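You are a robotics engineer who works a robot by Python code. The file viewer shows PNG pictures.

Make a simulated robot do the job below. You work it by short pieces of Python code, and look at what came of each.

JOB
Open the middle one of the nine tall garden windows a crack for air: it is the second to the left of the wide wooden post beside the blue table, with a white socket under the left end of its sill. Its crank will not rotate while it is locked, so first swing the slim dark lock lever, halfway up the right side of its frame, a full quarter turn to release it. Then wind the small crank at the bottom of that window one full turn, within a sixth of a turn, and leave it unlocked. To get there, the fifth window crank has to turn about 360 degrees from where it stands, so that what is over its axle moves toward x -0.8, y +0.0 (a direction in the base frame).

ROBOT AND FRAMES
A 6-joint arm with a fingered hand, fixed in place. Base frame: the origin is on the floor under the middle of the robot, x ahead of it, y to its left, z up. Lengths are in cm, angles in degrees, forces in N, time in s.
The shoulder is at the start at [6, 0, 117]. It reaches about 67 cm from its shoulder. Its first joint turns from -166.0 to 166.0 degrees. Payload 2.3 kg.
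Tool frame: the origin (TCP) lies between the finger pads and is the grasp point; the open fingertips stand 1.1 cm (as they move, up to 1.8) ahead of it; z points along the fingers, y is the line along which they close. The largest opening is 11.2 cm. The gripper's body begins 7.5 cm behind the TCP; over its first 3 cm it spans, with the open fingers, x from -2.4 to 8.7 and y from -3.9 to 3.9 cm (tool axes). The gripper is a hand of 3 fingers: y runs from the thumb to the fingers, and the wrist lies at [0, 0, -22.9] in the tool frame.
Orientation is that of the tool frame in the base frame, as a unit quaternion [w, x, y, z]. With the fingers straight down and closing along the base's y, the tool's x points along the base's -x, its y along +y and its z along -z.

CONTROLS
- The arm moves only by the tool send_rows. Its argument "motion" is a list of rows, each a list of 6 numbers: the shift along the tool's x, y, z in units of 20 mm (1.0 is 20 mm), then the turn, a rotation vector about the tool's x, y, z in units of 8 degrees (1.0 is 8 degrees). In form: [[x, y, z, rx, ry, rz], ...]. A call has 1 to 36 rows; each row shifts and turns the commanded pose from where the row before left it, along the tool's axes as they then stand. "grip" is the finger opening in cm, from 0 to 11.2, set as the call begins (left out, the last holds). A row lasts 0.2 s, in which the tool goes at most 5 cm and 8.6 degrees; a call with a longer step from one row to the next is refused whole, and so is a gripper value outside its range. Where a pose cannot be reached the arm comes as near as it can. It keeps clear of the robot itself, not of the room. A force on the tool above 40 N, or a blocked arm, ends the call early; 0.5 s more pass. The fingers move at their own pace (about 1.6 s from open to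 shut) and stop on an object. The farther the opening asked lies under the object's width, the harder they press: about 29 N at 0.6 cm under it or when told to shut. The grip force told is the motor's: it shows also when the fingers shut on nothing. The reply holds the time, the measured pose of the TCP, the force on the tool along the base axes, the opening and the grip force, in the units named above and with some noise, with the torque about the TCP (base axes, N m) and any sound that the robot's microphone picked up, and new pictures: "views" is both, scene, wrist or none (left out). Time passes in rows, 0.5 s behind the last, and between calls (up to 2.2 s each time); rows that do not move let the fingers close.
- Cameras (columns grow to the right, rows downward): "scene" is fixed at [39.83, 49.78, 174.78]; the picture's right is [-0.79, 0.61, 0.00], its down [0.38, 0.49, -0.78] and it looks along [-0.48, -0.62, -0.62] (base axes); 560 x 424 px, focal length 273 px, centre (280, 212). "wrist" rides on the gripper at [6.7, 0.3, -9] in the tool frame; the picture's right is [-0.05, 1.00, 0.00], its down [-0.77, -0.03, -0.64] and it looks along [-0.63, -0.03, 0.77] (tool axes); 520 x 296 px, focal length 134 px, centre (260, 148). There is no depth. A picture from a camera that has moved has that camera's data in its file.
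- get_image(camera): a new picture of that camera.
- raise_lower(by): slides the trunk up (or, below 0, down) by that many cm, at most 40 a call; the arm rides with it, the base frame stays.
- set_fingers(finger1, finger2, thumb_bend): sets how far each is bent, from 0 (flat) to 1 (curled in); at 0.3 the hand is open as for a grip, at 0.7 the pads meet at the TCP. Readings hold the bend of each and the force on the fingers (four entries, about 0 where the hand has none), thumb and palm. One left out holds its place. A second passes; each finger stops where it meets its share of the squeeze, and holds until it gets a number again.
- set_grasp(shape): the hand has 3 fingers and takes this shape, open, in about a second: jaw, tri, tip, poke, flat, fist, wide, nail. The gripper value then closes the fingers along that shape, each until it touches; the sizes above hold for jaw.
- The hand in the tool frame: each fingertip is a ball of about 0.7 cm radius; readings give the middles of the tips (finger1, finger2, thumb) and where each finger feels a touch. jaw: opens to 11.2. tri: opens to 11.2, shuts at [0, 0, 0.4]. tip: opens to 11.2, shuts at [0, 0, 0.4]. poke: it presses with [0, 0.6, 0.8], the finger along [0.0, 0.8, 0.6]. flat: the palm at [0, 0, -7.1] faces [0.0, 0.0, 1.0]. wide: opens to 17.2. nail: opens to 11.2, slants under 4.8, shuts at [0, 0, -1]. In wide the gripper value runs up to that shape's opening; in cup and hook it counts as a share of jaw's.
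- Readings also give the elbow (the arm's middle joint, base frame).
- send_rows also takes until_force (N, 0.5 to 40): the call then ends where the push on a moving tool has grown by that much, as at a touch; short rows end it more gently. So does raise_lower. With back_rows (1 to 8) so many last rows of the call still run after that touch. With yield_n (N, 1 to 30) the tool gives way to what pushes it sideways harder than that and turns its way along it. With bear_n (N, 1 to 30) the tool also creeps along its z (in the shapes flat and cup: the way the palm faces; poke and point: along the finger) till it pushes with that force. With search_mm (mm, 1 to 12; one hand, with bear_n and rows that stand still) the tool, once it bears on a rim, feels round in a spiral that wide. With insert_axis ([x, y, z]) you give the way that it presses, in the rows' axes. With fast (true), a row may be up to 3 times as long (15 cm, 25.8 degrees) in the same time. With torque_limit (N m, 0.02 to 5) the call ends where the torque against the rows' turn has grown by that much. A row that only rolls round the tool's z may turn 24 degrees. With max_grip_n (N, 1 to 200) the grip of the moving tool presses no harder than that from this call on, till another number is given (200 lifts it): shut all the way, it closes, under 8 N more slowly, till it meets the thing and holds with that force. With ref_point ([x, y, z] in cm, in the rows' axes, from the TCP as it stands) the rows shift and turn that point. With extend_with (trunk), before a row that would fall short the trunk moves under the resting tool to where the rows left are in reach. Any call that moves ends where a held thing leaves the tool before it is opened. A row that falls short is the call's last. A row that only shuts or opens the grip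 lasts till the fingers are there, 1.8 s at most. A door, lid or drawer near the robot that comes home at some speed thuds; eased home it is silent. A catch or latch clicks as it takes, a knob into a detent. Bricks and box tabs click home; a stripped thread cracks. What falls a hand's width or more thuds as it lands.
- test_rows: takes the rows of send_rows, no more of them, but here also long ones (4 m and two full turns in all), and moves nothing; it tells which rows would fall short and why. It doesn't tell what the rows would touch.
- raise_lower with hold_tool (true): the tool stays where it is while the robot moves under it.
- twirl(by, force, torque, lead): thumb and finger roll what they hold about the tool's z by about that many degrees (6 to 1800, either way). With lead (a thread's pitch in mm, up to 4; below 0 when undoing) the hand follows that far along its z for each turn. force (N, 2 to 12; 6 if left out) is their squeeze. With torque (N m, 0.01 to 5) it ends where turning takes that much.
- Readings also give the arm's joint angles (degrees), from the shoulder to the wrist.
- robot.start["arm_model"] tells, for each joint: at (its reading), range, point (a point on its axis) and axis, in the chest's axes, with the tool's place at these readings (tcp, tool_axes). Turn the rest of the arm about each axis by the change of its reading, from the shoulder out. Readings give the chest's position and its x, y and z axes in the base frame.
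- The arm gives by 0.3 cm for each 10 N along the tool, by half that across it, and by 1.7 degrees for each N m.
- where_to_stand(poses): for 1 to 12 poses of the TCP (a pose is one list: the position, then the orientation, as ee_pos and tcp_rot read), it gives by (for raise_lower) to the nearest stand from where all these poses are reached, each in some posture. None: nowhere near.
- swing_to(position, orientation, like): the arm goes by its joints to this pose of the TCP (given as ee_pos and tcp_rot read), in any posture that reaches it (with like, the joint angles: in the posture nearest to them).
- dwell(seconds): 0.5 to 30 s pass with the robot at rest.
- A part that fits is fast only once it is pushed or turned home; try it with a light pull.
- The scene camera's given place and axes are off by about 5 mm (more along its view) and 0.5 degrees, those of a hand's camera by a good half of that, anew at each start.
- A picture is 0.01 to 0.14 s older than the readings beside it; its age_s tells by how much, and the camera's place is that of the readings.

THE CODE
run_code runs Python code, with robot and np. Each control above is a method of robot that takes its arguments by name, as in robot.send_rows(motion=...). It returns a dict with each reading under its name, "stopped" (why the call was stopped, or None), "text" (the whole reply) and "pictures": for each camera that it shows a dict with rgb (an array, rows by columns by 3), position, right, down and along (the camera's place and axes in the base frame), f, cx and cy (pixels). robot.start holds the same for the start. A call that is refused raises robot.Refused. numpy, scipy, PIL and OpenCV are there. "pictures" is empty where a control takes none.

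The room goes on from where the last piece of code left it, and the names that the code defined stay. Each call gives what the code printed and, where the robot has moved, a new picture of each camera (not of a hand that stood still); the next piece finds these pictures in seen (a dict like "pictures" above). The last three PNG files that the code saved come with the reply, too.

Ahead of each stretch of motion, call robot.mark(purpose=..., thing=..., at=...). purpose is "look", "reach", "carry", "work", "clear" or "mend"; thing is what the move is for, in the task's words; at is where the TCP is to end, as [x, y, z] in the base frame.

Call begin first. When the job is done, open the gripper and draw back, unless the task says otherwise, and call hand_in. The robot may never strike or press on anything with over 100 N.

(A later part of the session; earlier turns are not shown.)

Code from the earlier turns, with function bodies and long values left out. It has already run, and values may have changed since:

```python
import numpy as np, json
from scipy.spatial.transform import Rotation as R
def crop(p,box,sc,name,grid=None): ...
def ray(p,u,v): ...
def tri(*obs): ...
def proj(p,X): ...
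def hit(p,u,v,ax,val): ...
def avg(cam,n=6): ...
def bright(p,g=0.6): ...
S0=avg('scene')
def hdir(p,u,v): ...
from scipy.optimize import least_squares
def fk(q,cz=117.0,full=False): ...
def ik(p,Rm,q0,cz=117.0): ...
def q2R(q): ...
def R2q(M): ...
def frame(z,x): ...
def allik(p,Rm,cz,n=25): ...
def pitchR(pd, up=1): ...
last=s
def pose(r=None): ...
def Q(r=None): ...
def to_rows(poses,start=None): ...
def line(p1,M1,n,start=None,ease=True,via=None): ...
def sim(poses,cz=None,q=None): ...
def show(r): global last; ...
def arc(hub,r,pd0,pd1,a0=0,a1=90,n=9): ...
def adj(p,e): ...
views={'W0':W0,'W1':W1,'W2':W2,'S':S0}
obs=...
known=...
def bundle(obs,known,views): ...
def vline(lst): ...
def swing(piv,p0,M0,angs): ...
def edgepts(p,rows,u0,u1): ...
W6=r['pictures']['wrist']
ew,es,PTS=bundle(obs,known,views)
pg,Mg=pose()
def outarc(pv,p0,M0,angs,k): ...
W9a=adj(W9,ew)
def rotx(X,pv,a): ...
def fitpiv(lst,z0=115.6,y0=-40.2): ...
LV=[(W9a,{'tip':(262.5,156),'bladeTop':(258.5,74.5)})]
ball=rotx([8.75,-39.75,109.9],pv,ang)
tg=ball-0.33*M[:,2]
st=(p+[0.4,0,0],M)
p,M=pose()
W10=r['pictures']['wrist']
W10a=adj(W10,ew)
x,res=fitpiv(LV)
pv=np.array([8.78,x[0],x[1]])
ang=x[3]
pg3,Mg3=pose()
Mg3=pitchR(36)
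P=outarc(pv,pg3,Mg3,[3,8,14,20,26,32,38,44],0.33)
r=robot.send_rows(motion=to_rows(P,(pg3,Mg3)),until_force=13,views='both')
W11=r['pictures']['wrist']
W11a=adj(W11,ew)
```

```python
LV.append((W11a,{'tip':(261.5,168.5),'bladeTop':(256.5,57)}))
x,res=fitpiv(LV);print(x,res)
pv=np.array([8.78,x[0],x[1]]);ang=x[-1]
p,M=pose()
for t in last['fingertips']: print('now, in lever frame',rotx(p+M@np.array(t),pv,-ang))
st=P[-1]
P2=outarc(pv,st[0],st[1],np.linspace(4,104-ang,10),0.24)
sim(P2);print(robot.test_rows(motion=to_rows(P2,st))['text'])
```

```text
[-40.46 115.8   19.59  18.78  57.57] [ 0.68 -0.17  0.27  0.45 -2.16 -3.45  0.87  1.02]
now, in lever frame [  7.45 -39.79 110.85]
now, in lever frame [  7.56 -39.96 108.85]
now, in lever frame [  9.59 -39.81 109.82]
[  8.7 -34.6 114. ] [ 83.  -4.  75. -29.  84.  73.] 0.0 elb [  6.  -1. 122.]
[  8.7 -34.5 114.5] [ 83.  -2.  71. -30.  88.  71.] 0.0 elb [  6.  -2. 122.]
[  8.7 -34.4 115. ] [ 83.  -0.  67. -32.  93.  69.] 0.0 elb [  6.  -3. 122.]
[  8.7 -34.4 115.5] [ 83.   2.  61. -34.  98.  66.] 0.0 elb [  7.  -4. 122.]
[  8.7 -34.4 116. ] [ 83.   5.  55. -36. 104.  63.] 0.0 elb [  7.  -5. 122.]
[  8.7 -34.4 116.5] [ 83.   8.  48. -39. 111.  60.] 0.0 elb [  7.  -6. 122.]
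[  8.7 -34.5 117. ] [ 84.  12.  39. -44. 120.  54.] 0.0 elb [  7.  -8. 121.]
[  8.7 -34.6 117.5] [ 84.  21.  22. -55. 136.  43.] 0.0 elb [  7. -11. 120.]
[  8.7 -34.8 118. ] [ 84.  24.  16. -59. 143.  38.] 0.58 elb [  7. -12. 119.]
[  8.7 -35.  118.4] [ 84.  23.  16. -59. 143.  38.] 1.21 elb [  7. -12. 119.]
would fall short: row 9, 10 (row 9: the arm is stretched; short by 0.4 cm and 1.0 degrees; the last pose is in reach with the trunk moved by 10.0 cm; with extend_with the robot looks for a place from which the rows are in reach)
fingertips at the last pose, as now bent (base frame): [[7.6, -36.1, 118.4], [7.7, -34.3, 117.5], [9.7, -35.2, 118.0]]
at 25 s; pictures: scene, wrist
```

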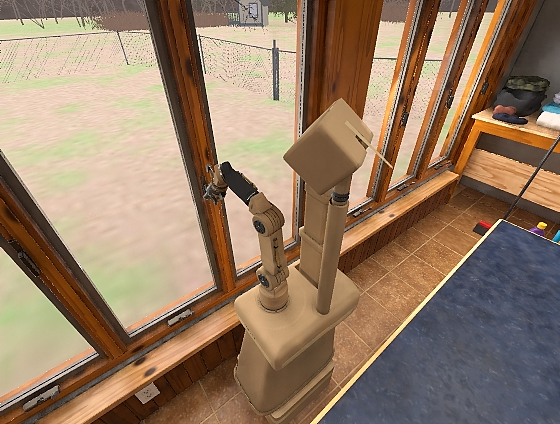

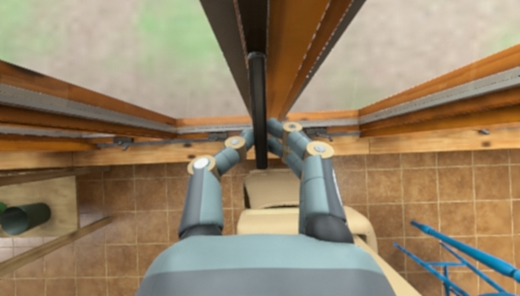

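```python
p0_=st[0]+[-0.12,-0.05,0]
P2=outarc(pv,p0_,st[1],[3,8,13,18,23,27,30,33,36,39,42,45],0.14)
print(robot.test_rows(motion=to_rows(P2,st))['text'].split('\n')[0])
robot.mark(purpose='work',thing='lock lever of the middle window',at=P2[7][0].round(1).tolist())
r=robot.send_rows(motion=to_rows(P2,st),until_force=8,views='both');show(r)
print(r['text'])
W12=avg('wrist',3);crop(bright(W12,.6),(190,0,340,220),5,'a.png',10)
W12a=adj(W12,ew)
for a in(80,85,90,95):print(a,[proj(W12a,rotx(PTS[n],pv,a))-.5 for n in('tip','bladeTop')])
```

```text
every row is in reach
{'stopped': "stopped in row 7: the force on the tool changed by as much as was asked; the commanded pose now lies on the row's line, as far along as the tool got", 'clock': 27.2, 'ee_pos': [8.72, -34.64, 115.9], 'tcp_rot': [-0.216, -0.671, 0.675, -0.218], 'wrist_force': [0.3, -3.4, -2.2], 'ft_torque': [0.0, 0.01, -0.04], 'opening': 0.61, 'finger_force': 19.7, 'joint angles': [82.5, 2.5, 0.0, 59.8, -34.7, 98.6, 66.9], 'chest position': [-0.1, 0.05, 99.19]}
>> touch: [[1.09, 0.68, 0.51], [-0.99, 0.59, 0.33], [0.01, -0.55, 0.33]]
clock: 27.2
ee_pos: [8.72, -34.64, 115.9]
tcp_rot: [-0.216, -0.671, 0.675, -0.218]
wrist_force: [0.3, -3.4, -2.2]
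ft_torque: [0.0, 0.01, -0.04]
opening: 0.61
finger_force: 19.7
shape: jaw
bend: [0.67, 0.68, 0.68]
finger forces: [9.4, 9.2, 0.0, 0.0, 18.9, 0.1]
fingertips: [[1.0, 0.99, 0.54], [-1.03, 1.0, 0.41], [-0.05, -1.03, 0.37]]
touch: [[1.09, 0.68, 0.51], [-0.99, 0.59, 0.33], [0.01, -0.55, 0.33]]
joint angles: [82.5, 2.5, 0.0, 59.8, -34.7, 98.6, 66.9]
elbow: [6.53, -4.09, 121.99]
joints allow a turn about the tool's z of: [100.0, -230.0]
trunk travel left (down, up): [-34.8, 24.2]
chest position: [-0.1, 0.05, 99.19]
chest axes: [[1.0, 0.0, 0.001], [0.0, 1.0, 0.0005], [-0.001, -0.0005, 1.0]]
stopped in row 7: the force on the tool changed by as much as was asked; the commanded pose now lies on the row's line, as far along as the tool got
80 [array([260.96, 170.91]), array([256.57,  59.28])]
85 [array([260.77, 172.31]), array([256.47,  56.7 ])]
90 [array([260.52, 173.03]), array([256.37,  54.22])]
95 [array([260.19, 172.89]), array([256.29,  51.86])]
at 27 s; pictures: scene, wrist, a.png
```

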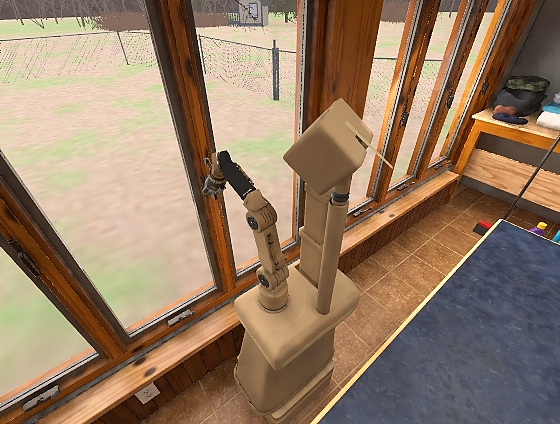

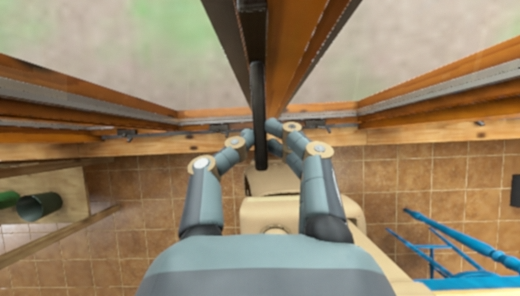

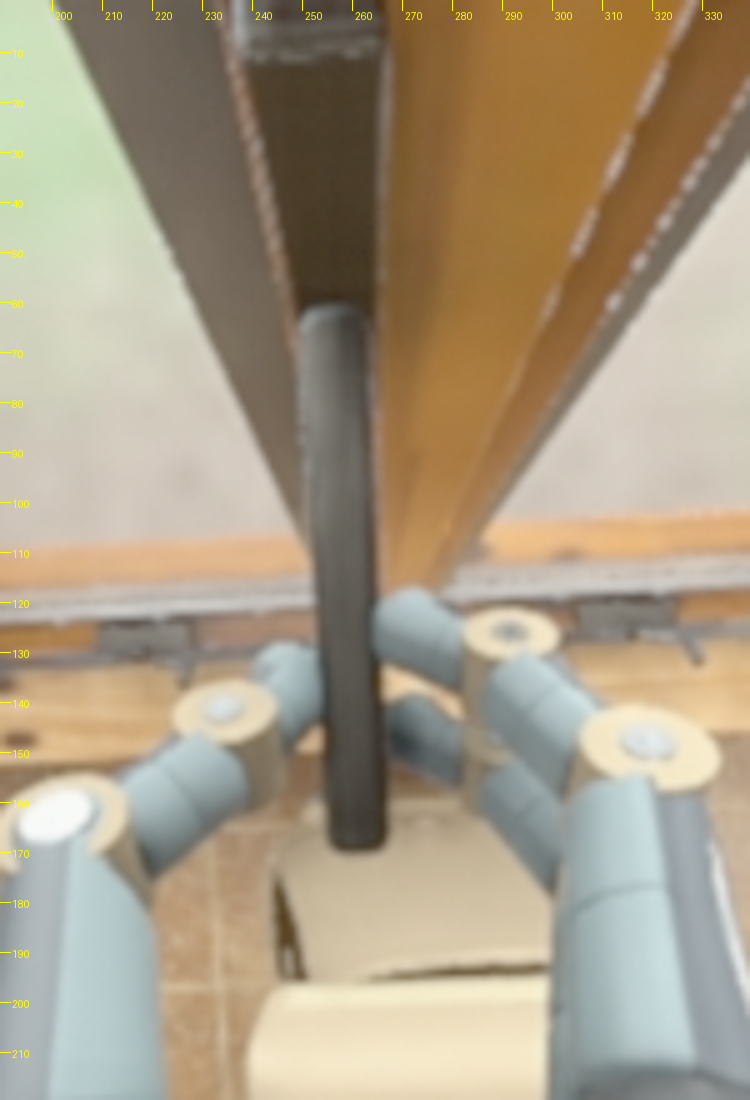

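```python
LV2=LV+[(W12a,{'tip':(260.5,169.5),'bladeTop':(256.5,60.5)})]
def fitpiv2(lst):
    def f(x):
        pv=np.array([8.78,x[0],x[1]]);res=[]
        for (W,o),a in zip(lst,x[2:]):
            for n,uv in o.items(): res.append((proj(W,rotx(PTS[n],pv,a))[1]-.5-uv[1])/1.)
        return res
    r=least_squares(f,[-40,115.3,20,20,60,85][:2+len(lst)]);return r.x,r.fun,np.sqrt(np.diag(np.linalg.inv(r.jac.T@r.jac)))
print(fitpiv2(LV2));print(fitpiv2(LV2[:3]))
print('plateF',proj(W12a,PTS['plateF'])-.5)
crop(bright(W12,.7),(240,50,280,180),9,'a.png',5)
def width(W,v,u0=240,u1=285):
    g=W['rgb'][v-1:v+2,u0:u1].astype(float).mean((0,2));return g.round().astype(int)
for v in(160,165): print(v,width(W12,v,250,272))
for v in(160,165): print(v,width(W11,v,250,272))
for v in(156,159): print(v,width(W10,v,250,272))
for v in(151,): print(v,width(W6,v,250,272))
```

```text
(array([-41.11, 116.48,  18.49,  17.53,  52.13,  67.56]), array([ 0.42,  0.65, -2.25, -3.3 ,  0.58,  0.55,  0.38,  0.28]), array([ 1.59,  1.57,  2.61,  2.63, 11.36, 17.55]))
(array([-41.26, 116.65,  18.26,  17.29,  51.14]), array([ 0.53,  0.82, -2.17, -3.16,  0.84,  0.78]), array([ 3.27,  3.25,  5.07,  5.1 , 21.8 ]))
plateF [253.66  12.58]
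160 [ 77  89 101 100  77  46  29  26  27  29  28  26  25  24  23  20  20  46  78  93  96  99]
165 [101 105 108 108  94  60  32  26  26  27  27  24  23  23  22  20  19  46  84 103 104 103]
160 [66 63 63 62 59 48 33 24 23 24 24 22 20 19 20 18 19 34 47 45 41 40]
165 [56 57 56 54 53 51 38 25 23 23 23 23 21 21 21 19 18 34 50 50 46 45]
156 [142 143 143 142 127  96  58  37  30  29  30  30  29  29  29  29  38  66  91  97  98 100]
159 [147 148 147 145 144 131  92  48  32  30  31  30  30  29  28  28  40  69  96 104 103 103]
151 [58 58 58 58 57 58 62 65 54 43 40 40 40 40 40 40 40 47 60 67 65 61]
at 27 s; pictures: a.png
```

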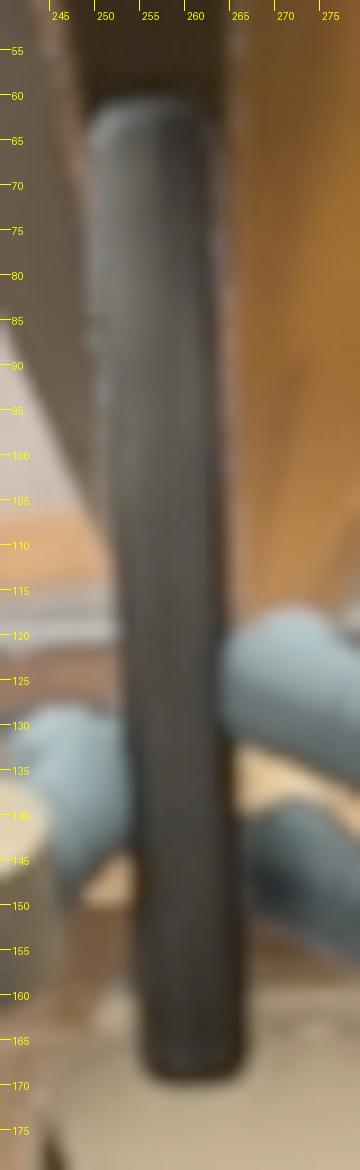

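```python
p,M=pose();pv2=np.array([8.78,-40.2,115.3])
P3=outarc(pv2,p,M,[1.5,3,4.5,6,7.5,9,10.5,12],0.14)
robot.mark(purpose='work',thing='lock lever of the middle window',at=P3[3][0].round(1).tolist())
r=robot.send_rows(motion=to_rows(P3),until_force=10,views='both');show(r)
print(r['text'])
W13=avg('wrist',3);crop(bright(W13,.7),(220,0,310,190),6,'a.png',10)
for v in(160,165): print(v,width(W13,v,250,272))
```

```text
{'stopped': "stopped in row 4: the force on the tool changed by as much as was asked; the commanded pose now lies on the row's line, as far along as the tool got", 'clock': 28.6, 'ee_pos': [8.56, -34.58, 115.96], 'tcp_rot': [-0.216, -0.672, 0.676, -0.212], 'wrist_force': [-0.2, -3.0, -4.3], 'ft_torque': [0.09, -0.01, -0.01], 'opening': 0.59, 'finger_force': 19.6, 'joint angles': [82.2, 3.6, 0.0, 57.8, -36.1, 100.8, 65.9], 'chest position': [-0.1, 0.05, 99.19]}
>> touch: [[1.03, 0.57, 0.53], [-0.94, 0.52, 0.33], [-0.12, -0.6, 0.41]]
clock: 28.6
ee_pos: [8.56, -34.58, 115.96]
tcp_rot: [-0.216, -0.672, 0.676, -0.212]
wrist_force: [-0.2, -3.0, -4.3]
ft_torque: [0.09, -0.01, -0.01]
opening: 0.59
finger_force: 19.6
shape: jaw
bend: [0.67, 0.68, 0.68]
finger forces: [9.8, 8.5, 0.0, 0.0, 18.6, 0.1]
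fingertips: [[1.0, 0.99, 0.54], [-1.03, 1.0, 0.41], [-0.05, -1.03, 0.37]]
touch: [[1.03, 0.57, 0.53], [-0.94, 0.52, 0.33], [-0.12, -0.6, 0.41]]
joint angles: [82.2, 3.6, 0.0, 57.8, -36.1, 100.8, 65.9]
elbow: [6.41, -4.4, 121.83]
joints allow a turn about the tool's z of: [100.0, -230.0]
trunk travel left (down, up): [-34.7, 24.3]
chest position: [-0.1, 0.05, 99.19]
chest axes: [[1.0, 0.0, 0.001], [0.0, 1.0, 0.0005], [-0.001, -0.0005, 1.0]]
stopped in row 4: the force on the tool changed by as much as was asked; the commanded pose now lies on the row's line, as far along as the tool got
160 [ 90 105 117 117  95  57  29  24  25  27  27  25  24  23  22  19  20  54  92 111 113 110]
165 [103 104 104 105  94  61  33  28  24  26  26  23  22  22  22  18  17  44  86 114 119 117]
at 29 s; pictures: scene, wrist, a.png
```

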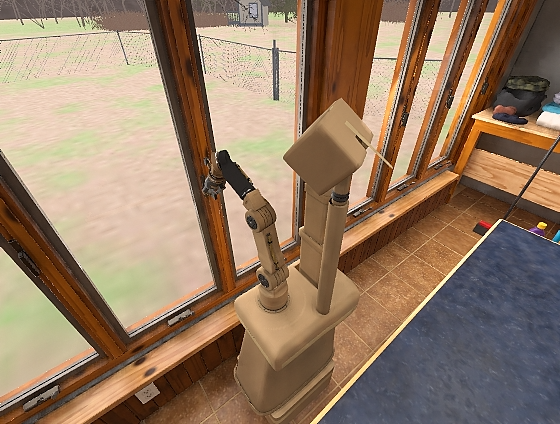

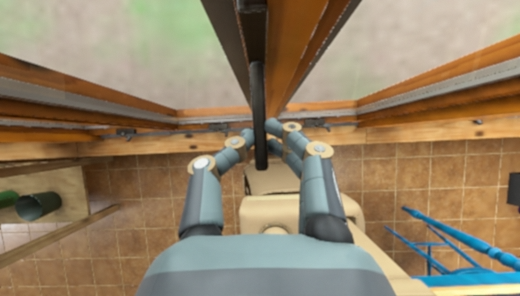

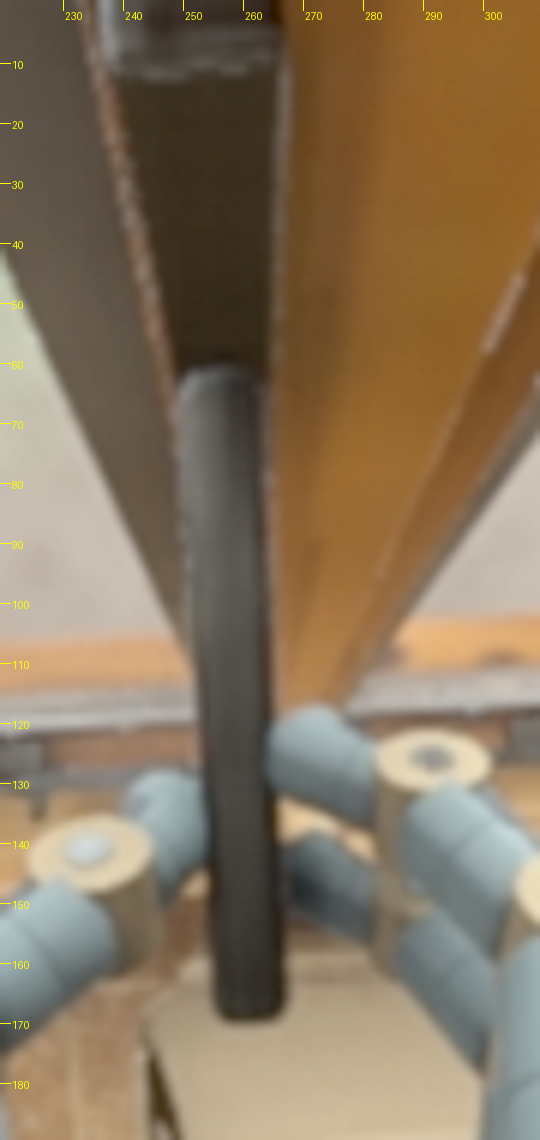

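```python
crop(bright(W12,.7),(195,110,245,150),20,'a.png',5)
Sa=adj(S0,es)
print('table edge',[hit(Sa,u,v,2,75) for u,v in((312,423),(400,325),(500,220))])
print('sill front',[hit(Sa,u,v,2,39) for u,v in((90,418),(150,381),(240,322))])
ax=np.array([0,.82,.57]);ax/=np.linalg.norm(ax);e1=np.array([-1.,0,0]);e2=np.cross(e1,ax);print(e2)
C=np.array([35.9,-37.2,49.8])
def circ(C,rad,angs,M,ax=ax):
    return [(C+R.from_rotvec(-ax*np.radians(a)).apply(e1*rad),M) for a in angs]
p,M=pose()
def spline(keys,n):
    from scipy.interpolate import CubicSpline
    from scipy.spatial.transform import RotationSpline
    ts=np.array([k[0] for k in keys],float);cs=CubicSpline(ts,[k[1] for k in keys],bc_type='natural');rs=RotationSpline(ts,R.from_matrix([k[2] for k in keys]))
    t=np.arange(1,n+1)/n;t=0.6*t+0.4*(1-np.cos(np.pi*t))/2;t=ts[0]+np.minimum(t,1)*(ts[-1]-ts[0])
    return [(cs(a),rs(a).as_matrix()) for a in t]
PA=spline([(0,p,M),(2,p+[0,2.5,0.6],pitchR(52)),(4,p+[1.5,5.3,1],pitchR(49)),(8,[19,-28,111],pitchR(44)),(14,[31,-30,91],pitchR(35))],18)
q=sim(PA);print(robot.test_rows(motion=to_rows(PA))['text'])
print();sim(circ(C,6,range(0,361,30),pitchR(35)),65.0,q)
```

```text
table edge [array([18.6 , 35.96, 75.  ]), array([-28.96,  33.97,  75.  ]), array([-127.2 ,   31.89,   75.  ])]
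sill front [array([ 82.03, -26.  ,  39.  ]), array([ 58.11, -24.9 ,  39.  ]), array([ 11.38, -24.48,  39.  ])]
[ 0.    0.57 -0.82]
[  8.5 -34.  116.1] [ 83.   1.  61. -35.  99.  66.] 0.0 elb [  7.  -3. 122.]
[  8.5 -33.3 116.3] [ 83.  -2.  64. -34.  97.  67.] 0.0 elb [  6.  -2. 122.]
[  8.5 -32.4 116.5] [ 83.  -5.  68. -33.  96.  68.] 0.0 elb [  6.  -1. 122.]
[  8.7 -31.3 116.8] [ 81.  -8.  71. -34.  94.  70.] 0.0 elb [  6.   0. 122.]
[  9.3 -30.1 117. ] [ 78. -12.  75. -35.  93.  73.] 0.0 elb [  6.   2. 122.]
[ 10.4 -29.1 116.9] [ 73. -15.  79. -38.  91.  78.] 0.0 elb [  5.   3. 122.]
[ 12.  -28.4 116.3] [ 65. -18.  84. -43.  89.  87.] 0.0 elb [  4.   4. 122.]
[ 14.1 -28.  115. ] [ 57. -19.  89. -48.  86.  98.] 0.0 elb [  4.   4. 122.]
[ 16.5 -27.9 113.3] [ 48. -18.  95. -53.  82. 110.] 0.0 elb [  3.   3. 122.]
[ 18.9 -28.  111.1] [ 42. -16. 101. -58.  78. 122.] 0.0 elb [  3.   2. 122.]
[ 21.1 -28.2 108.6] [ 37. -14. 106. -62.  73. 135.] 0.0 elb [  4.   1. 122.]
[ 23.1 -28.4 105.9] [ 33. -10. 111. -66.  68. 147.] 0.0 elb [  5.   0. 122.]
[ 24.8 -28.7 103.1] [ 31.  -5. 115. -71.  63. 160.] 0.0 elb [  7.  -1. 122.]
[ 26.4 -29.  100.3] [ 29.   0. 118. -77.  60. 172.] 0.0 elb [  9.  -2. 122.]
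[ 27.8 -29.3  97.6] [ 29.   7. 115. -76.  59. 172.] 1.43 elb [ 11.  -3. 122.]
[ 29.  -29.5  95.1] [ 28.  13. 111. -76.  59. 172.] 2.65 elb [ 13.  -4. 121.]
[ 30.1 -29.8  92.9] [ 28.  19. 106. -75.  60. 172.] 3.64 elb [ 15.  -5. 120.]
[ 31. -30.  91.] [ 27.  25. 102. -75.  60. 172.] 4.41 elb [ 17.  -6. 119.]
would fall short: row 15, 16, 17, 18 (row 15: joint 6 at its end (1 is at the shoulder); short by 2.2 cm and 1.0 degrees; another posture of the arm reaches the last pose; with extend_with the robot looks for a place from which the rows are in reach)
fingertips at the last pose, as now bent (base frame): [[30.0, -30.6, 91.7], [30.0, -29.4, 90.1], [32.0, -29.9, 90.9]]

[ 29.9 -37.2  49.8] [ 40.  43.  88. -75.  48. 172.] 5.44 elb [ 20. -12.  80.]
[ 30.7 -35.5  47.3] [ 37.  48.  84. -74.  52. 172.] 6.33 elb [ 21. -12.  78.]
[ 32.9 -34.2  45.5] [ 32.  57.  75. -75.  59. 172.] 6.41 elb [ 24. -11.  75.]
[ 35.9 -33.8  44.9] [ 27.  65.  63. -78.  66. 172.] 5.53 elb [ 26. -10.  72.]
[ 38.9 -34.2  45.5] [ 25.  70.  54. -80.  69. 172.] 4.04 elb [ 27. -10.  70.]
[ 41.1 -35.5  47.3] [ 25.  70.  51. -81.  67. 172.] 2.53 elb [ 26. -10.  70.]
[ 41.9 -37.2  49.8] [ 27.  66.  53. -81.  64. 172.] 1.41 elb [ 26. -10.  71.]
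[ 41.1 -38.9  52.3] [ 30.  61.  58. -81.  61. 172.] 0.9 elb [ 25. -11.  73.]
[ 38.9 -40.2  54.1] [ 33.  55.  65. -80.  57. 172.] 1.02 elb [ 23. -11.  76.]
[ 35.9 -40.6  54.7] [ 36.  49.  73. -79.  54. 172.] 1.69 elb [ 22. -11.  78.]
[ 32.9 -40.2  54.1] [ 39.  44.  81. -78.  50. 172.] 2.79 elb [ 20. -12.  79.]
[ 30.7 -38.9  52.3] [ 41.  42.  86. -76.  48. 172.] 4.13 elb [ 19. -12.  80.]
[ 29.9 -37.2  49.8] [ 40.  43.  88. -75.  48. 172.] 5.44 elb [ 20. -12.  80.]
at 29 s; pictures: scene, wrist, a.png
```

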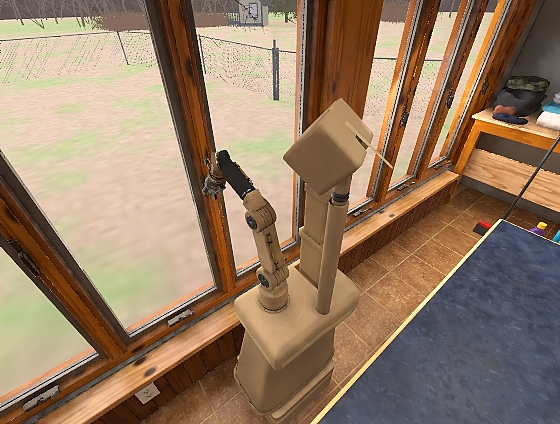

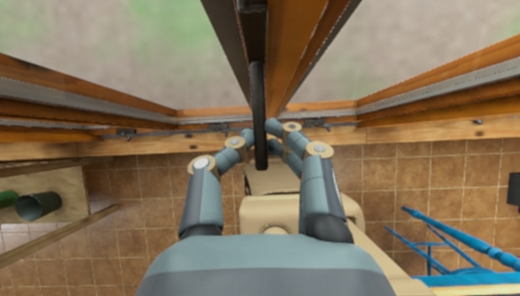

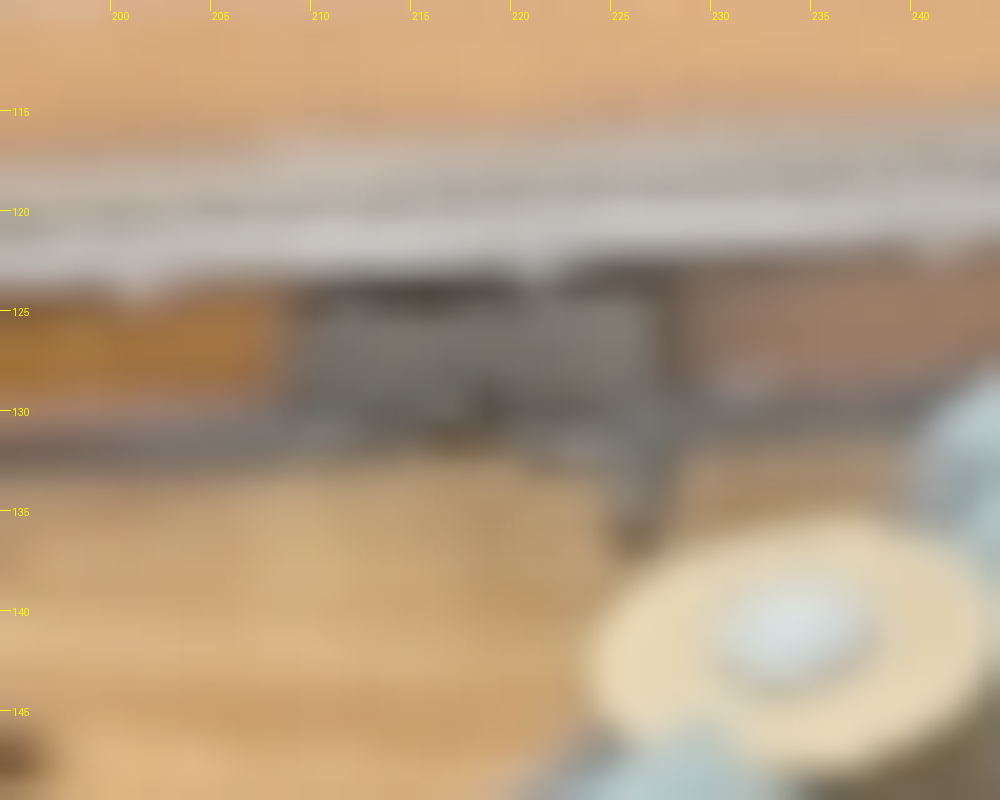

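```python
def rollz(M,a): return M@R.from_rotvec([0,0,np.radians(a)]).as_matrix()
Mc=rollz(pitchR(35),-40)
PA=spline([(0,p,M),(2,p+[0,2.5,0.6],pitchR(52)),(4,p+[1.5,5.3,1],pitchR(49)),(8,[18,-28,111],rollz(pitchR(44),-15)),(14,[29,-29.5,92],Mc)],18)
q=sim(PA);print(robot.test_rows(motion=to_rows(PA))['text'])
print();sim(circ(C,6,range(0,361,30),Mc),65.0,q)
print(robot.where_to_stand(poses=[list(a)+R2q(b) for a,b in circ(C,6.5,range(0,360,30),Mc)]))
```

```text
[  8.5 -34.  116.1] [ 83.   1.  61. -35.  99.  66.] 0.0 elb [  7.  -3. 122.]
[  8.5 -33.3 116.3] [ 83.  -2.  64. -34.  97.  67.] 0.0 elb [  6.  -2. 122.]
[  8.5 -32.4 116.5] [ 83.  -5.  68. -33.  96.  68.] 0.0 elb [  6.  -1. 122.]
[  8.8 -31.3 116.8] [ 81.  -8.  71. -34.  94.  70.] 0.0 elb [  6.   0. 122.]
[  9.3 -30.1 117. ] [ 78. -12.  75. -35.  93.  73.] 0.0 elb [  6.   2. 122.]
[ 10.3 -29.1 116.9] [ 73. -15.  79. -38.  91.  78.] 0.0 elb [  5.   3. 122.]
[ 11.8 -28.4 116.2] [ 66. -18.  84. -42.  88.  84.] 0.0 elb [  4.   4. 122.]
[ 13.7 -28.  115. ] [ 58. -19.  90. -47.  85.  91.] 0.0 elb [  4.   4. 122.]
[ 15.8 -27.9 113.3] [ 51. -19.  96. -52.  81.  98.] 0.0 elb [  3.   4. 122.]
[ 17.9 -28.  111.1] [ 44. -18. 102. -56.  76. 106.] 0.0 elb [  3.   3. 122.]
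[ 19.9 -28.1 108.7] [ 39. -16. 108. -60.  71. 114.] 0.0 elb [  3.   2. 122.]
[ 21.7 -28.3 106.1] [ 35. -13. 114. -65.  67. 122.] 0.0 elb [  4.   1. 122.]
[ 23.3 -28.5 103.4] [ 32.  -9. 118. -71.  63. 131.] 0.0 elb [  6.   0. 122.]
[ 24.7 -28.7 100.7] [ 30.  -4. 121. -77.  59. 140.] 0.0 elb [  7.  -1. 122.]
[ 26.  -29.   98.2] [ 28.   2. 123. -83.  57. 149.] 0.0 elb [  9.  -2. 122.]
[ 27.2 -29.2  95.9] [ 27.   8. 124. -89.  56. 156.] 0.0 elb [ 11.  -3. 121.]
[ 28.2 -29.3  93.8] [ 26.  13. 125. -95.  56. 163.] 0.0 elb [ 13.  -4. 121.]
[ 29.  -29.5  92. ] [ 25.  18. 124. -99.  56. 167.] 0.0 elb [ 15.  -4. 120.]
every row is in reach
fingertips at the last pose, as now bent (base frame): [[28.9, -30.4, 93.0], [27.6, -29.4, 91.8], [29.8, -29.1, 91.4]]

[ 29.9 -37.2  49.8] [  37.   42.  105. -107.   48.  172.] 1.26 elb [ 20. -11.  80.]
[ 30.7 -35.5  47.3] [  34.   47.  103. -105.   51.  172.] 1.95 elb [ 22. -10.  78.]
[ 32.9 -34.2  45.5] [  29.   52.   97. -103.   54.  172.] 1.85 elb [ 24. -10.  77.]
[ 35.9 -33.8  44.9] [  26.   57.   91. -102.   56.  172.] 0.98 elb [25. -9. 75.]
[ 38.9 -34.2  45.5] [  25.   60.   84. -100.   56.  169.] 0.0 elb [25. -9. 74.]
[ 41.1 -35.5  47.3] [ 25.  62.  73. -93.  57. 157.] 0.0 elb [26. -9. 73.]
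[ 41.9 -37.2  49.8] [ 27.  62.  65. -88.  58. 146.] 0.0 elb [ 25. -10.  73.]
[ 41.1 -38.9  52.3] [ 30.  58.  65. -86.  57. 141.] 0.0 elb [ 24. -11.  74.]
[ 38.9 -40.2  54.1] [ 33.  52.  72. -86.  54. 142.] 0.0 elb [ 23. -11.  77.]
[ 35.9 -40.6  54.7] [ 36.  46.  83. -91.  50. 149.] 0.0 elb [ 21. -11.  79.]
[ 32.9 -40.2  54.1] [ 39.  41.  94. -99.  46. 160.] 0.0 elb [ 20. -11.  80.]
[ 30.7 -38.9  52.3] [  39.   40.  104. -109.   46.  172.] 0.06 elb [ 19. -11.  81.]
[ 29.9 -37.2  49.8] [  37.   42.  105. -107.   48.  172.] 1.26 elb [ 20. -11.  80.]
{'stopped': None, 'text': 'by: -30.0', 'by': -30.0, 'pictures': {}}
at 29 s; pictures: scene, wrist
```

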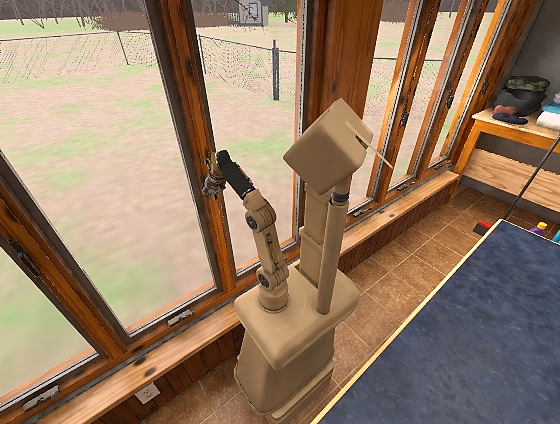

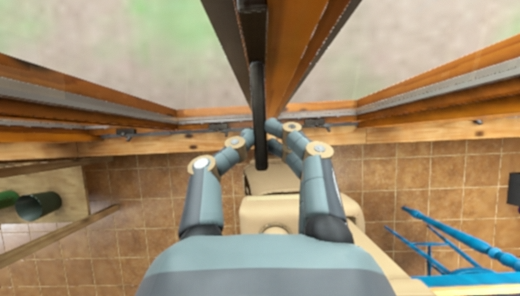

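```python
Mc=rollz(pitchR(35),-80)
PA=spline([(0,p,M),(2,p+[0,2.5,0.6],pitchR(52)),(4,p+[1.2,5.5,1],rollz(pitchR(49),-3)),(8,[17,-27.5,112],rollz(pitchR(44),-32)),(14,[29,-29.5,93],Mc)],20)
q=sim(PA);t=robot.test_rows(motion=to_rows(PA))['text'];print(t)
print();sim(circ(C,6.5,range(0,361,45),Mc),65.0,q)
rows=np.array(to_rows(PA));print(np.linalg.norm(rows[:,:3],axis=1).max()*2,np.linalg.norm(rows[:,3:],axis=1).max()*8)
```

```text
[  8.5 -34.1 116.1] [ 83.   1.  60. -35.  99.  66.] 0.0 elb [  7.  -4. 122.]
[  8.5 -33.4 116.2] [ 83.  -1.  63. -34.  98.  67.] 0.0 elb [  6.  -3. 122.]
[  8.5 -32.7 116.4] [ 83.  -4.  66. -34.  96.  67.] 0.0 elb [  6.  -2. 122.]
[  8.6 -31.8 116.6] [ 82.  -7.  70. -33.  95.  69.] 0.0 elb [  6.  -0. 122.]
[  8.9 -30.6 116.9] [ 80. -10.  73. -34.  94.  70.] 0.0 elb [  6.   1. 122.]
[  9.4 -29.5 117. ] [ 77. -14.  77. -36.  92.  72.] 0.0 elb [  6.   2. 122.]
[ 10.3 -28.6 116.8] [ 73. -17.  81. -39.  91.  74.] 0.0 elb [  5.   3. 122.]
[ 11.6 -27.9 116.3] [ 66. -19.  85. -42.  88.  77.] 0.0 elb [  4.   4. 122.]
[ 13.1 -27.6 115.3] [ 59. -20.  90. -47.  86.  79.] 0.0 elb [  3.   4. 122.]
[ 14.9 -27.4 114. ] [ 52. -21.  95. -51.  83.  82.] 0.0 elb [  3.   4. 122.]
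[ 16.7 -27.5 112.3] [ 46. -20. 100. -55.  79.  85.] 0.0 elb [  3.   4. 122.]
[ 18.5 -27.6 110.3] [ 41. -19. 106. -59.  75.  88.] 0.0 elb [  3.   3. 122.]
[ 20.2 -27.8 108.1] [ 37. -16. 111. -63.  71.  92.] 0.0 elb [  3.   2. 122.]
[ 21.8 -28.  105.7] [ 34. -13. 115. -67.  67.  97.] 0.0 elb [  4.   1. 122.]
[ 23.3 -28.3 103.3] [ 31.  -9. 119. -72.  63. 102.] 0.0 elb [  6.   0. 122.]
[ 24.7 -28.6 100.9] [ 29.  -4. 121. -77.  61. 108.] 0.0 elb [  7.  -1. 122.]
[ 26.  -28.8  98.6] [ 28.   1. 123. -83.  59. 113.] 0.0 elb [  9.  -2. 122.]
[ 27.1 -29.1  96.5] [ 27.   7. 124. -88.  57. 117.] 0.0 elb [ 11.  -3. 122.]
[ 28.1 -29.3  94.6] [ 26.  12. 124. -93.  57. 121.] 0.0 elb [ 13.  -3. 121.]
[ 29.  -29.5  93. ] [ 25.  16. 123. -97.  57. 124.] 0.0 elb [ 15.  -4. 120.]
every row is in reach
fingertips at the last pose, as now bent (base frame): [[29.8, -30.2, 93.8], [27.8, -29.9, 93.6], [29.2, -28.9, 92.1]]

[ 29.4 -37.2  49.8] [  38.   41.  112. -119.   49.  145.] 0.0 elb [ 20. -11.  80.]
[ 31.3 -34.6  46. ] [  32.   49.  110. -120.   54.  151.] 0.0 elb [ 22. -10.  78.]
[ 35.9 -33.5  44.5] [  26.   57.   96. -109.   55.  141.] 0.0 elb [25. -9. 75.]
[ 40.5 -34.6  46. ] [ 25.  62.  77. -96.  57. 122.] 0.0 elb [26. -9. 73.]
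[ 42.4 -37.2  49.8] [ 27.  63.  63. -87.  59. 104.] 0.0 elb [ 26. -10.  73.]
[ 40.5 -39.8  53.6] [ 31.  56.  65. -84.  57.  98.] 0.0 elb [ 24. -11.  75.]
[ 35.9 -40.9  55.1] [ 37.  46.  82. -90.  50. 107.] 0.0 elb [ 21. -11.  79.]
[ 31.3 -39.8  53.6] [  40.   39.  100. -104.   45.  126.] 0.0 elb [ 19. -11.  81.]
[ 29.4 -37.2  49.8] [  38.   41.  112. -119.   49.  145.] 0.0 elb [ 20. -11.  80.]
2.8765918408490765 7.555736484299706
at 29 s; pictures: scene, wrist
```

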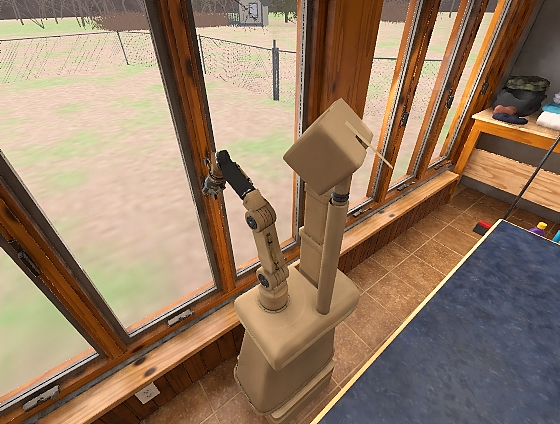

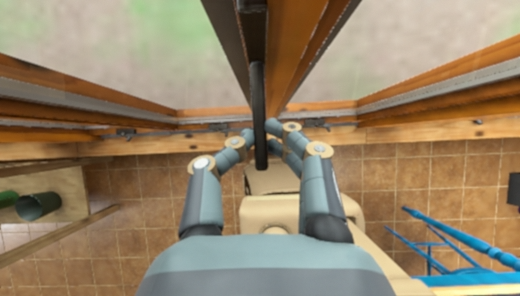

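```python
robot.mark(purpose='clear',thing='lock lever of the middle window',at=[29,-29.5,93])
r=robot.send_rows(motion=[[0]*6]+to_rows(PA),grip=3.8,views='both');show(r)
S14=avg('scene',4);W14=avg('wrist',4)
S14a=adj(S14,es)
crop(bright(S14,.7),(185,160,235,215),18,'a.png',5)
pv2=np.array([8.78,-40.1,115.1])
for a in(0,70,80,90,100):print(a,proj(S14a,rotx(PTS['tip'],pv2,a))-.5,proj(S14a,rotx(PTS['tip']+[0,-1.9,0],pv2,a))-.5)
W14a=adj(W14,ew);uv=proj(W14a,[35,-39,48]);print(uv)
u,v=uv.astype(int);crop(bright(W14,.7),(u-45,v-45,u+45,v+45),11,'b.png',10)
```

```text
{'stopped': None, 'clock': 35.3, 'ee_pos': [29.22, -29.06, 93.13], 'tcp_rot': [0.458, 0.885, -0.075, 0.045], 'wrist_force': [-0.3, 0.2, 0.6], 'ft_torque': [0.0, 0.01, -0.01], 'opening': 3.84, 'finger_force': 0.0, 'joint angles': [24.5, 16.3, 0.0, 123.2, -96.7, 56.4, 123.6], 'chest position': [-0.06, 0.1, 99.26]}
0 [210.45 204.08] [208.38 201.91]
70 [214.91 198.15] [214.86 201.12]
80 [214.45 195.32] [214.83 198.93]
90 [213.69 192.18] [214.49 196.31]
100 [212.66 188.81] [213.86 193.34]
[152.23  75.92]
at 35 s; pictures: scene, wrist, a.png, b.png
```

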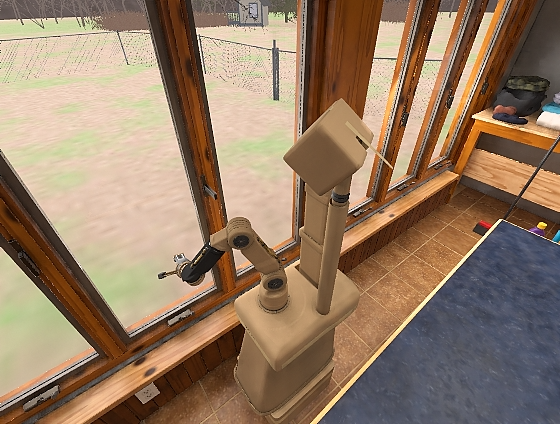

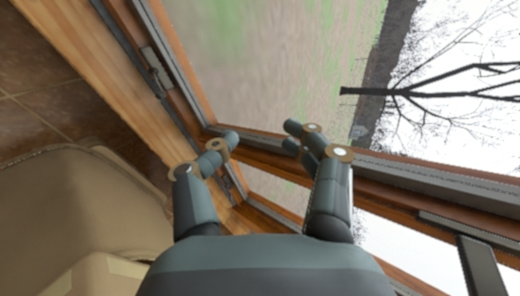

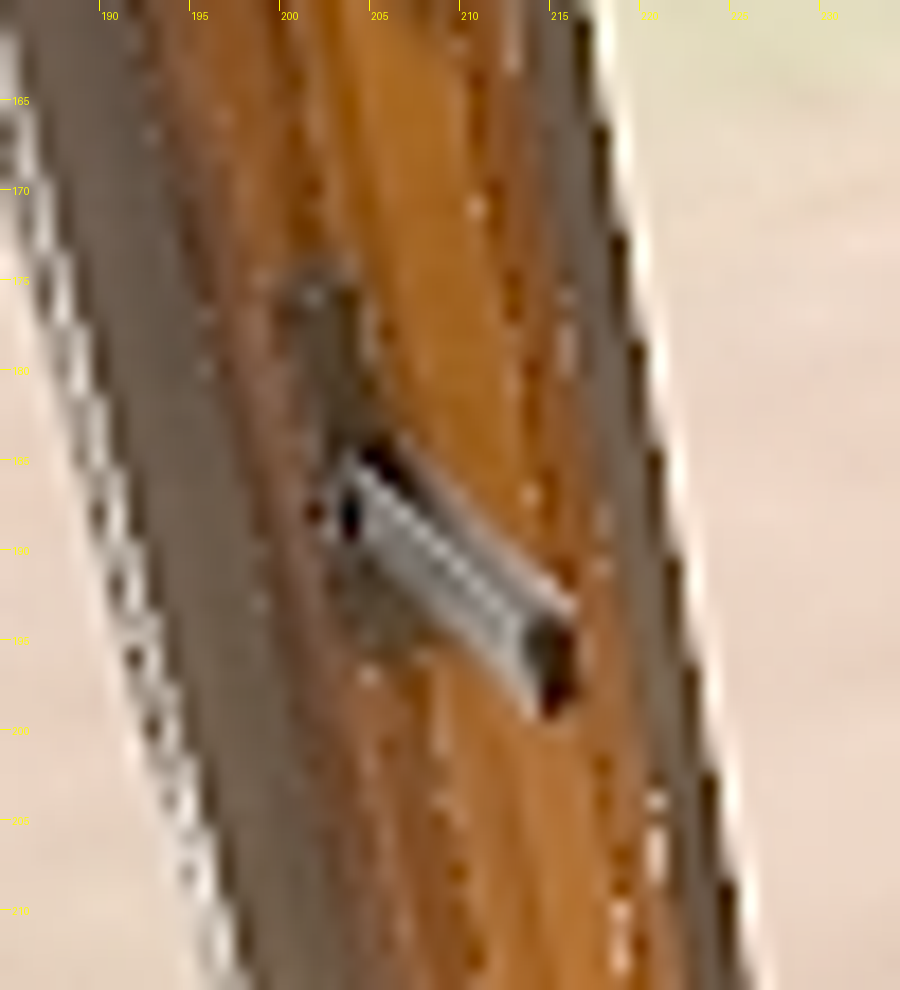

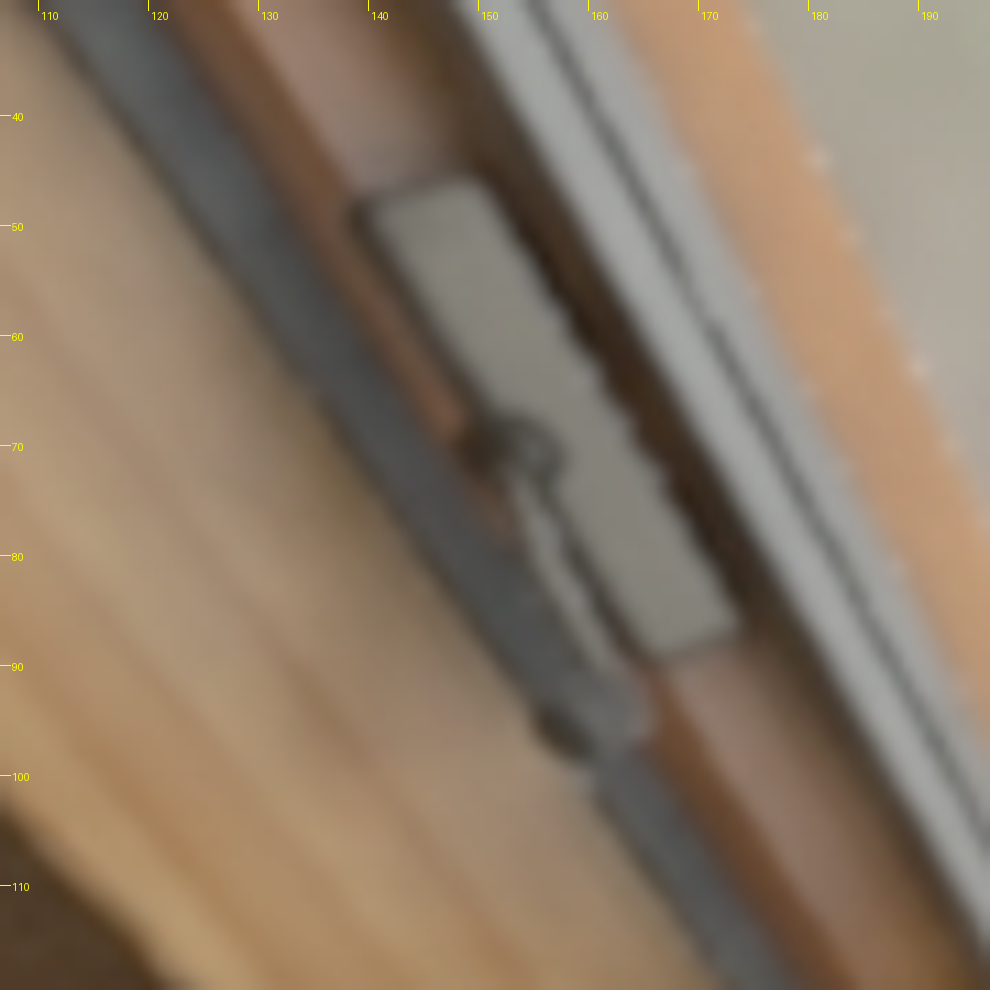

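```python
crop(bright(W14,.6),(400,195,520,296),10,'a.png',10)
for a in(80,85,90):print(a,[proj(W14a,rotx(np.array([9.3,yy,zz]),pv2,a)).round(1) for yy,zz in((-38.55,115.5),(-38.55,111),(-40.45,115.5),(-40.45,111))])
```

```text
80 [array([492.9, 252.9]), array([496.5, 290. ]), array([467.3, 241.1]), array([467.4, 273.9])]
85 [array([492.2, 251.7]), array([502.2, 291.9]), array([466.9, 241.1]), array([472.5, 276.8])]
90 [array([491.4, 250.4]), array([507.8, 293.3]), array([466.5, 241.2]), array([477.8, 279.6])]
at 35 s; pictures: a.png
```

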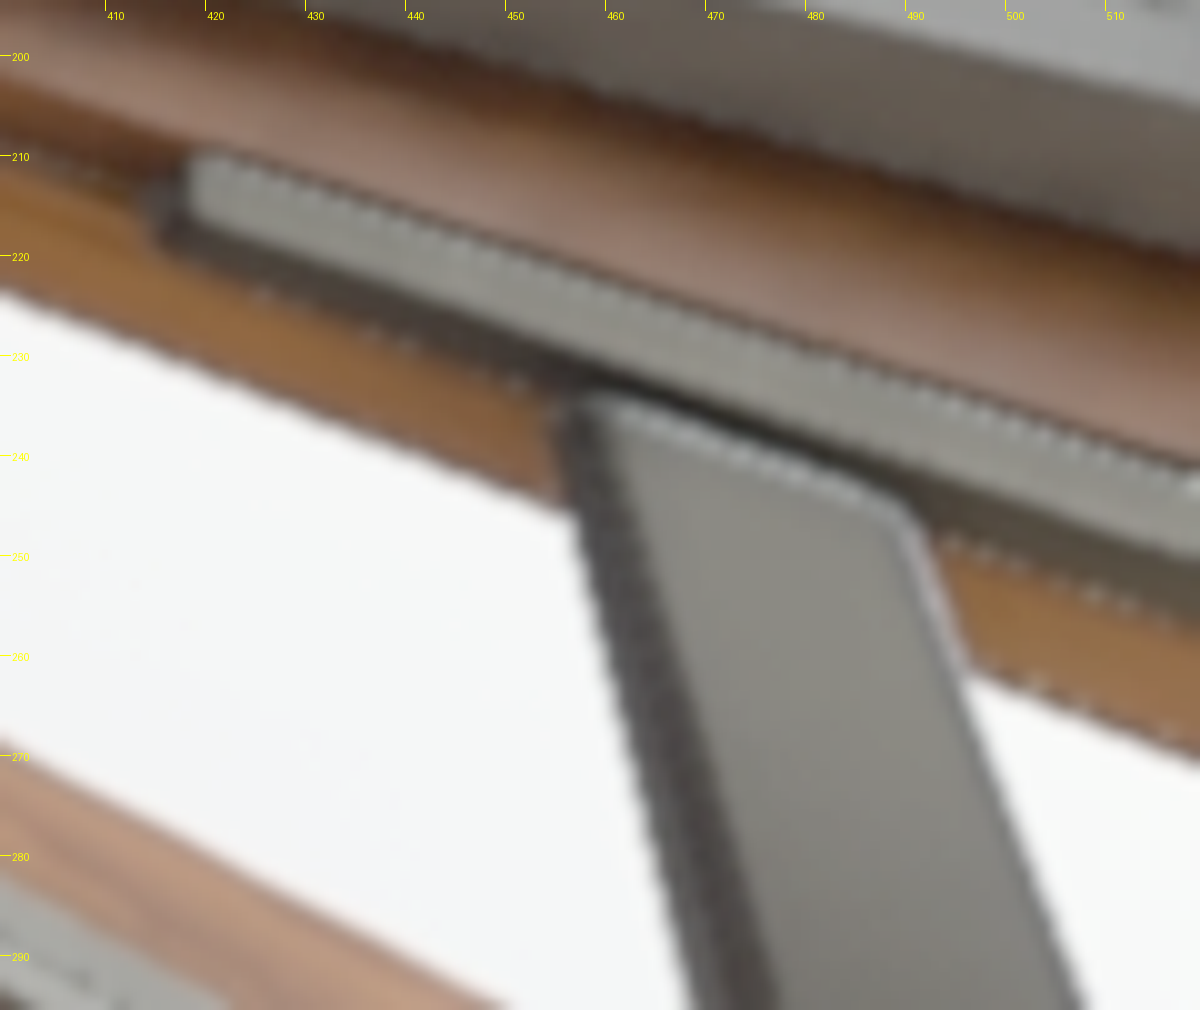

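```python
robot.mark(purpose='reach',thing='crank of the middle window',at=[29.2,-29.1,58.8])
r=robot.raise_lower(by=-21);show(r)
W15=avg('wrist',4);W15a=adj(W15,ew);uv=proj(W15a,[34,-39,48]);print(uv)
u,v=uv.astype(int);crop(bright(W15,.7),(u-60,max(v-65,0),u+60,v+65),8,'b.png',10)
```

```text
{'stopped': None, 'clock': 38.5, 'ee_pos': [29.18, -29.18, 72.13], 'tcp_rot': [0.458, 0.885, -0.075, 0.045], 'wrist_force': [-0.3, -0.5, 0.0], 'ft_torque': [-0.02, -0.04, -0.02], 'opening': 3.84, 'finger_force': 0.1, 'joint angles': [24.6, 16.3, 0.0, 123.4, -96.9, 56.3, 124.0], 'chest position': [-0.09, 0.01, 78.32]}
[188.76  72.35]
at 38 s; pictures: scene, wrist, b.png
```

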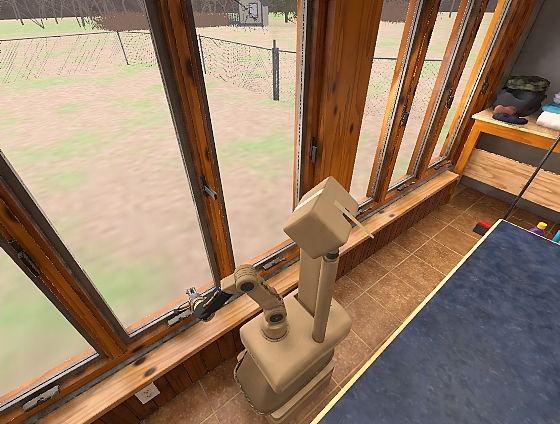

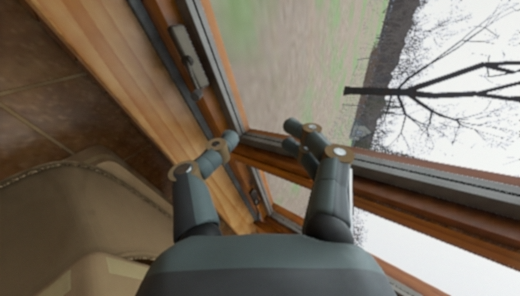

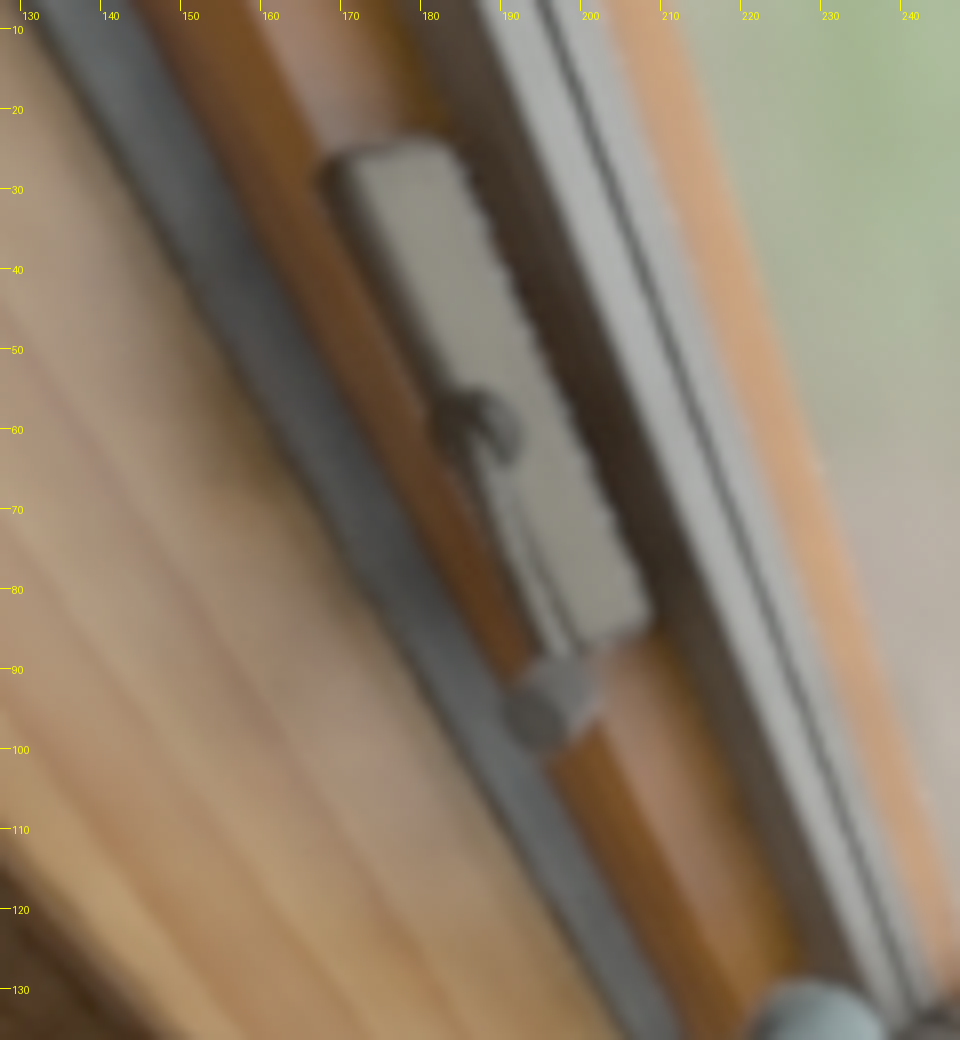

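```python
views.update(W14=W14,W15=W15,W12=W12)
obs.pop('knob',None)
obs['hR'].update(W14=(174,87.5),W15=(209,85),W12=(227,124));obs['hL'].update(W14=(150,45),W15=(183,23),W12=(209.5,125))
obs['hFL']={'W14':(139.8,48.5),'W15':(170.5,26),'S':(170,325)}
obs['kTip']={'W14':(157.8,96.3),'W15':(194,96.5),'W12':(226.5,136.3),'S':(192.5,313),'W1':(233,191.3)}
obs['cHub']={'W14':(150.5,70.5),'W15':(184.5,59.5),'W12':(217.8,131.3)}
ew,es,PTS=bundle(obs,known,views)
print(last['trunk travel left (down, up)'])
```

```text
ew [-0.04  0.09 -0.2  -0.09  0.03 -0.25] es [-0.18  0.41 -0.04 -0.22 -0.69  0.2 ] rms 0.8018109246353008
tip [  8.8  -38.53 107.41] [0.07 0.18 0.31]
hubB [  8.82 -40.81 116.23] [0.07 0.33 0.23]
plateF [  8.77 -41.2  119.92] [0.08 0.34 0.25]
plateB [  8.88 -42.8  119.64] [0.1  0.37 0.26]
hR [ 29.92 -43.95  45.69] [0.15 0.33 0.6 ]
hL [ 41.79 -44.23  45.36] [0.16 0.35 0.64]
bladeTop [  8.78 -38.58 115.84] [0.06 0.26 0.26]
bossF [  8.77 -39.03 116.  ] [0.07 0.24 0.2 ]
hFL [ 41.47 -41.03  45.83] [0.18 0.52 1.  ]
kTip [ 29.83 -36.55  50.16] [0.13 0.25 0.55]
cHub [ 36.08 -39.88  47.13] [0.11 0.39 0.8 ]
[-13.8, 45.2]
at 38 s; pictures: none, as the robot has not moved
```

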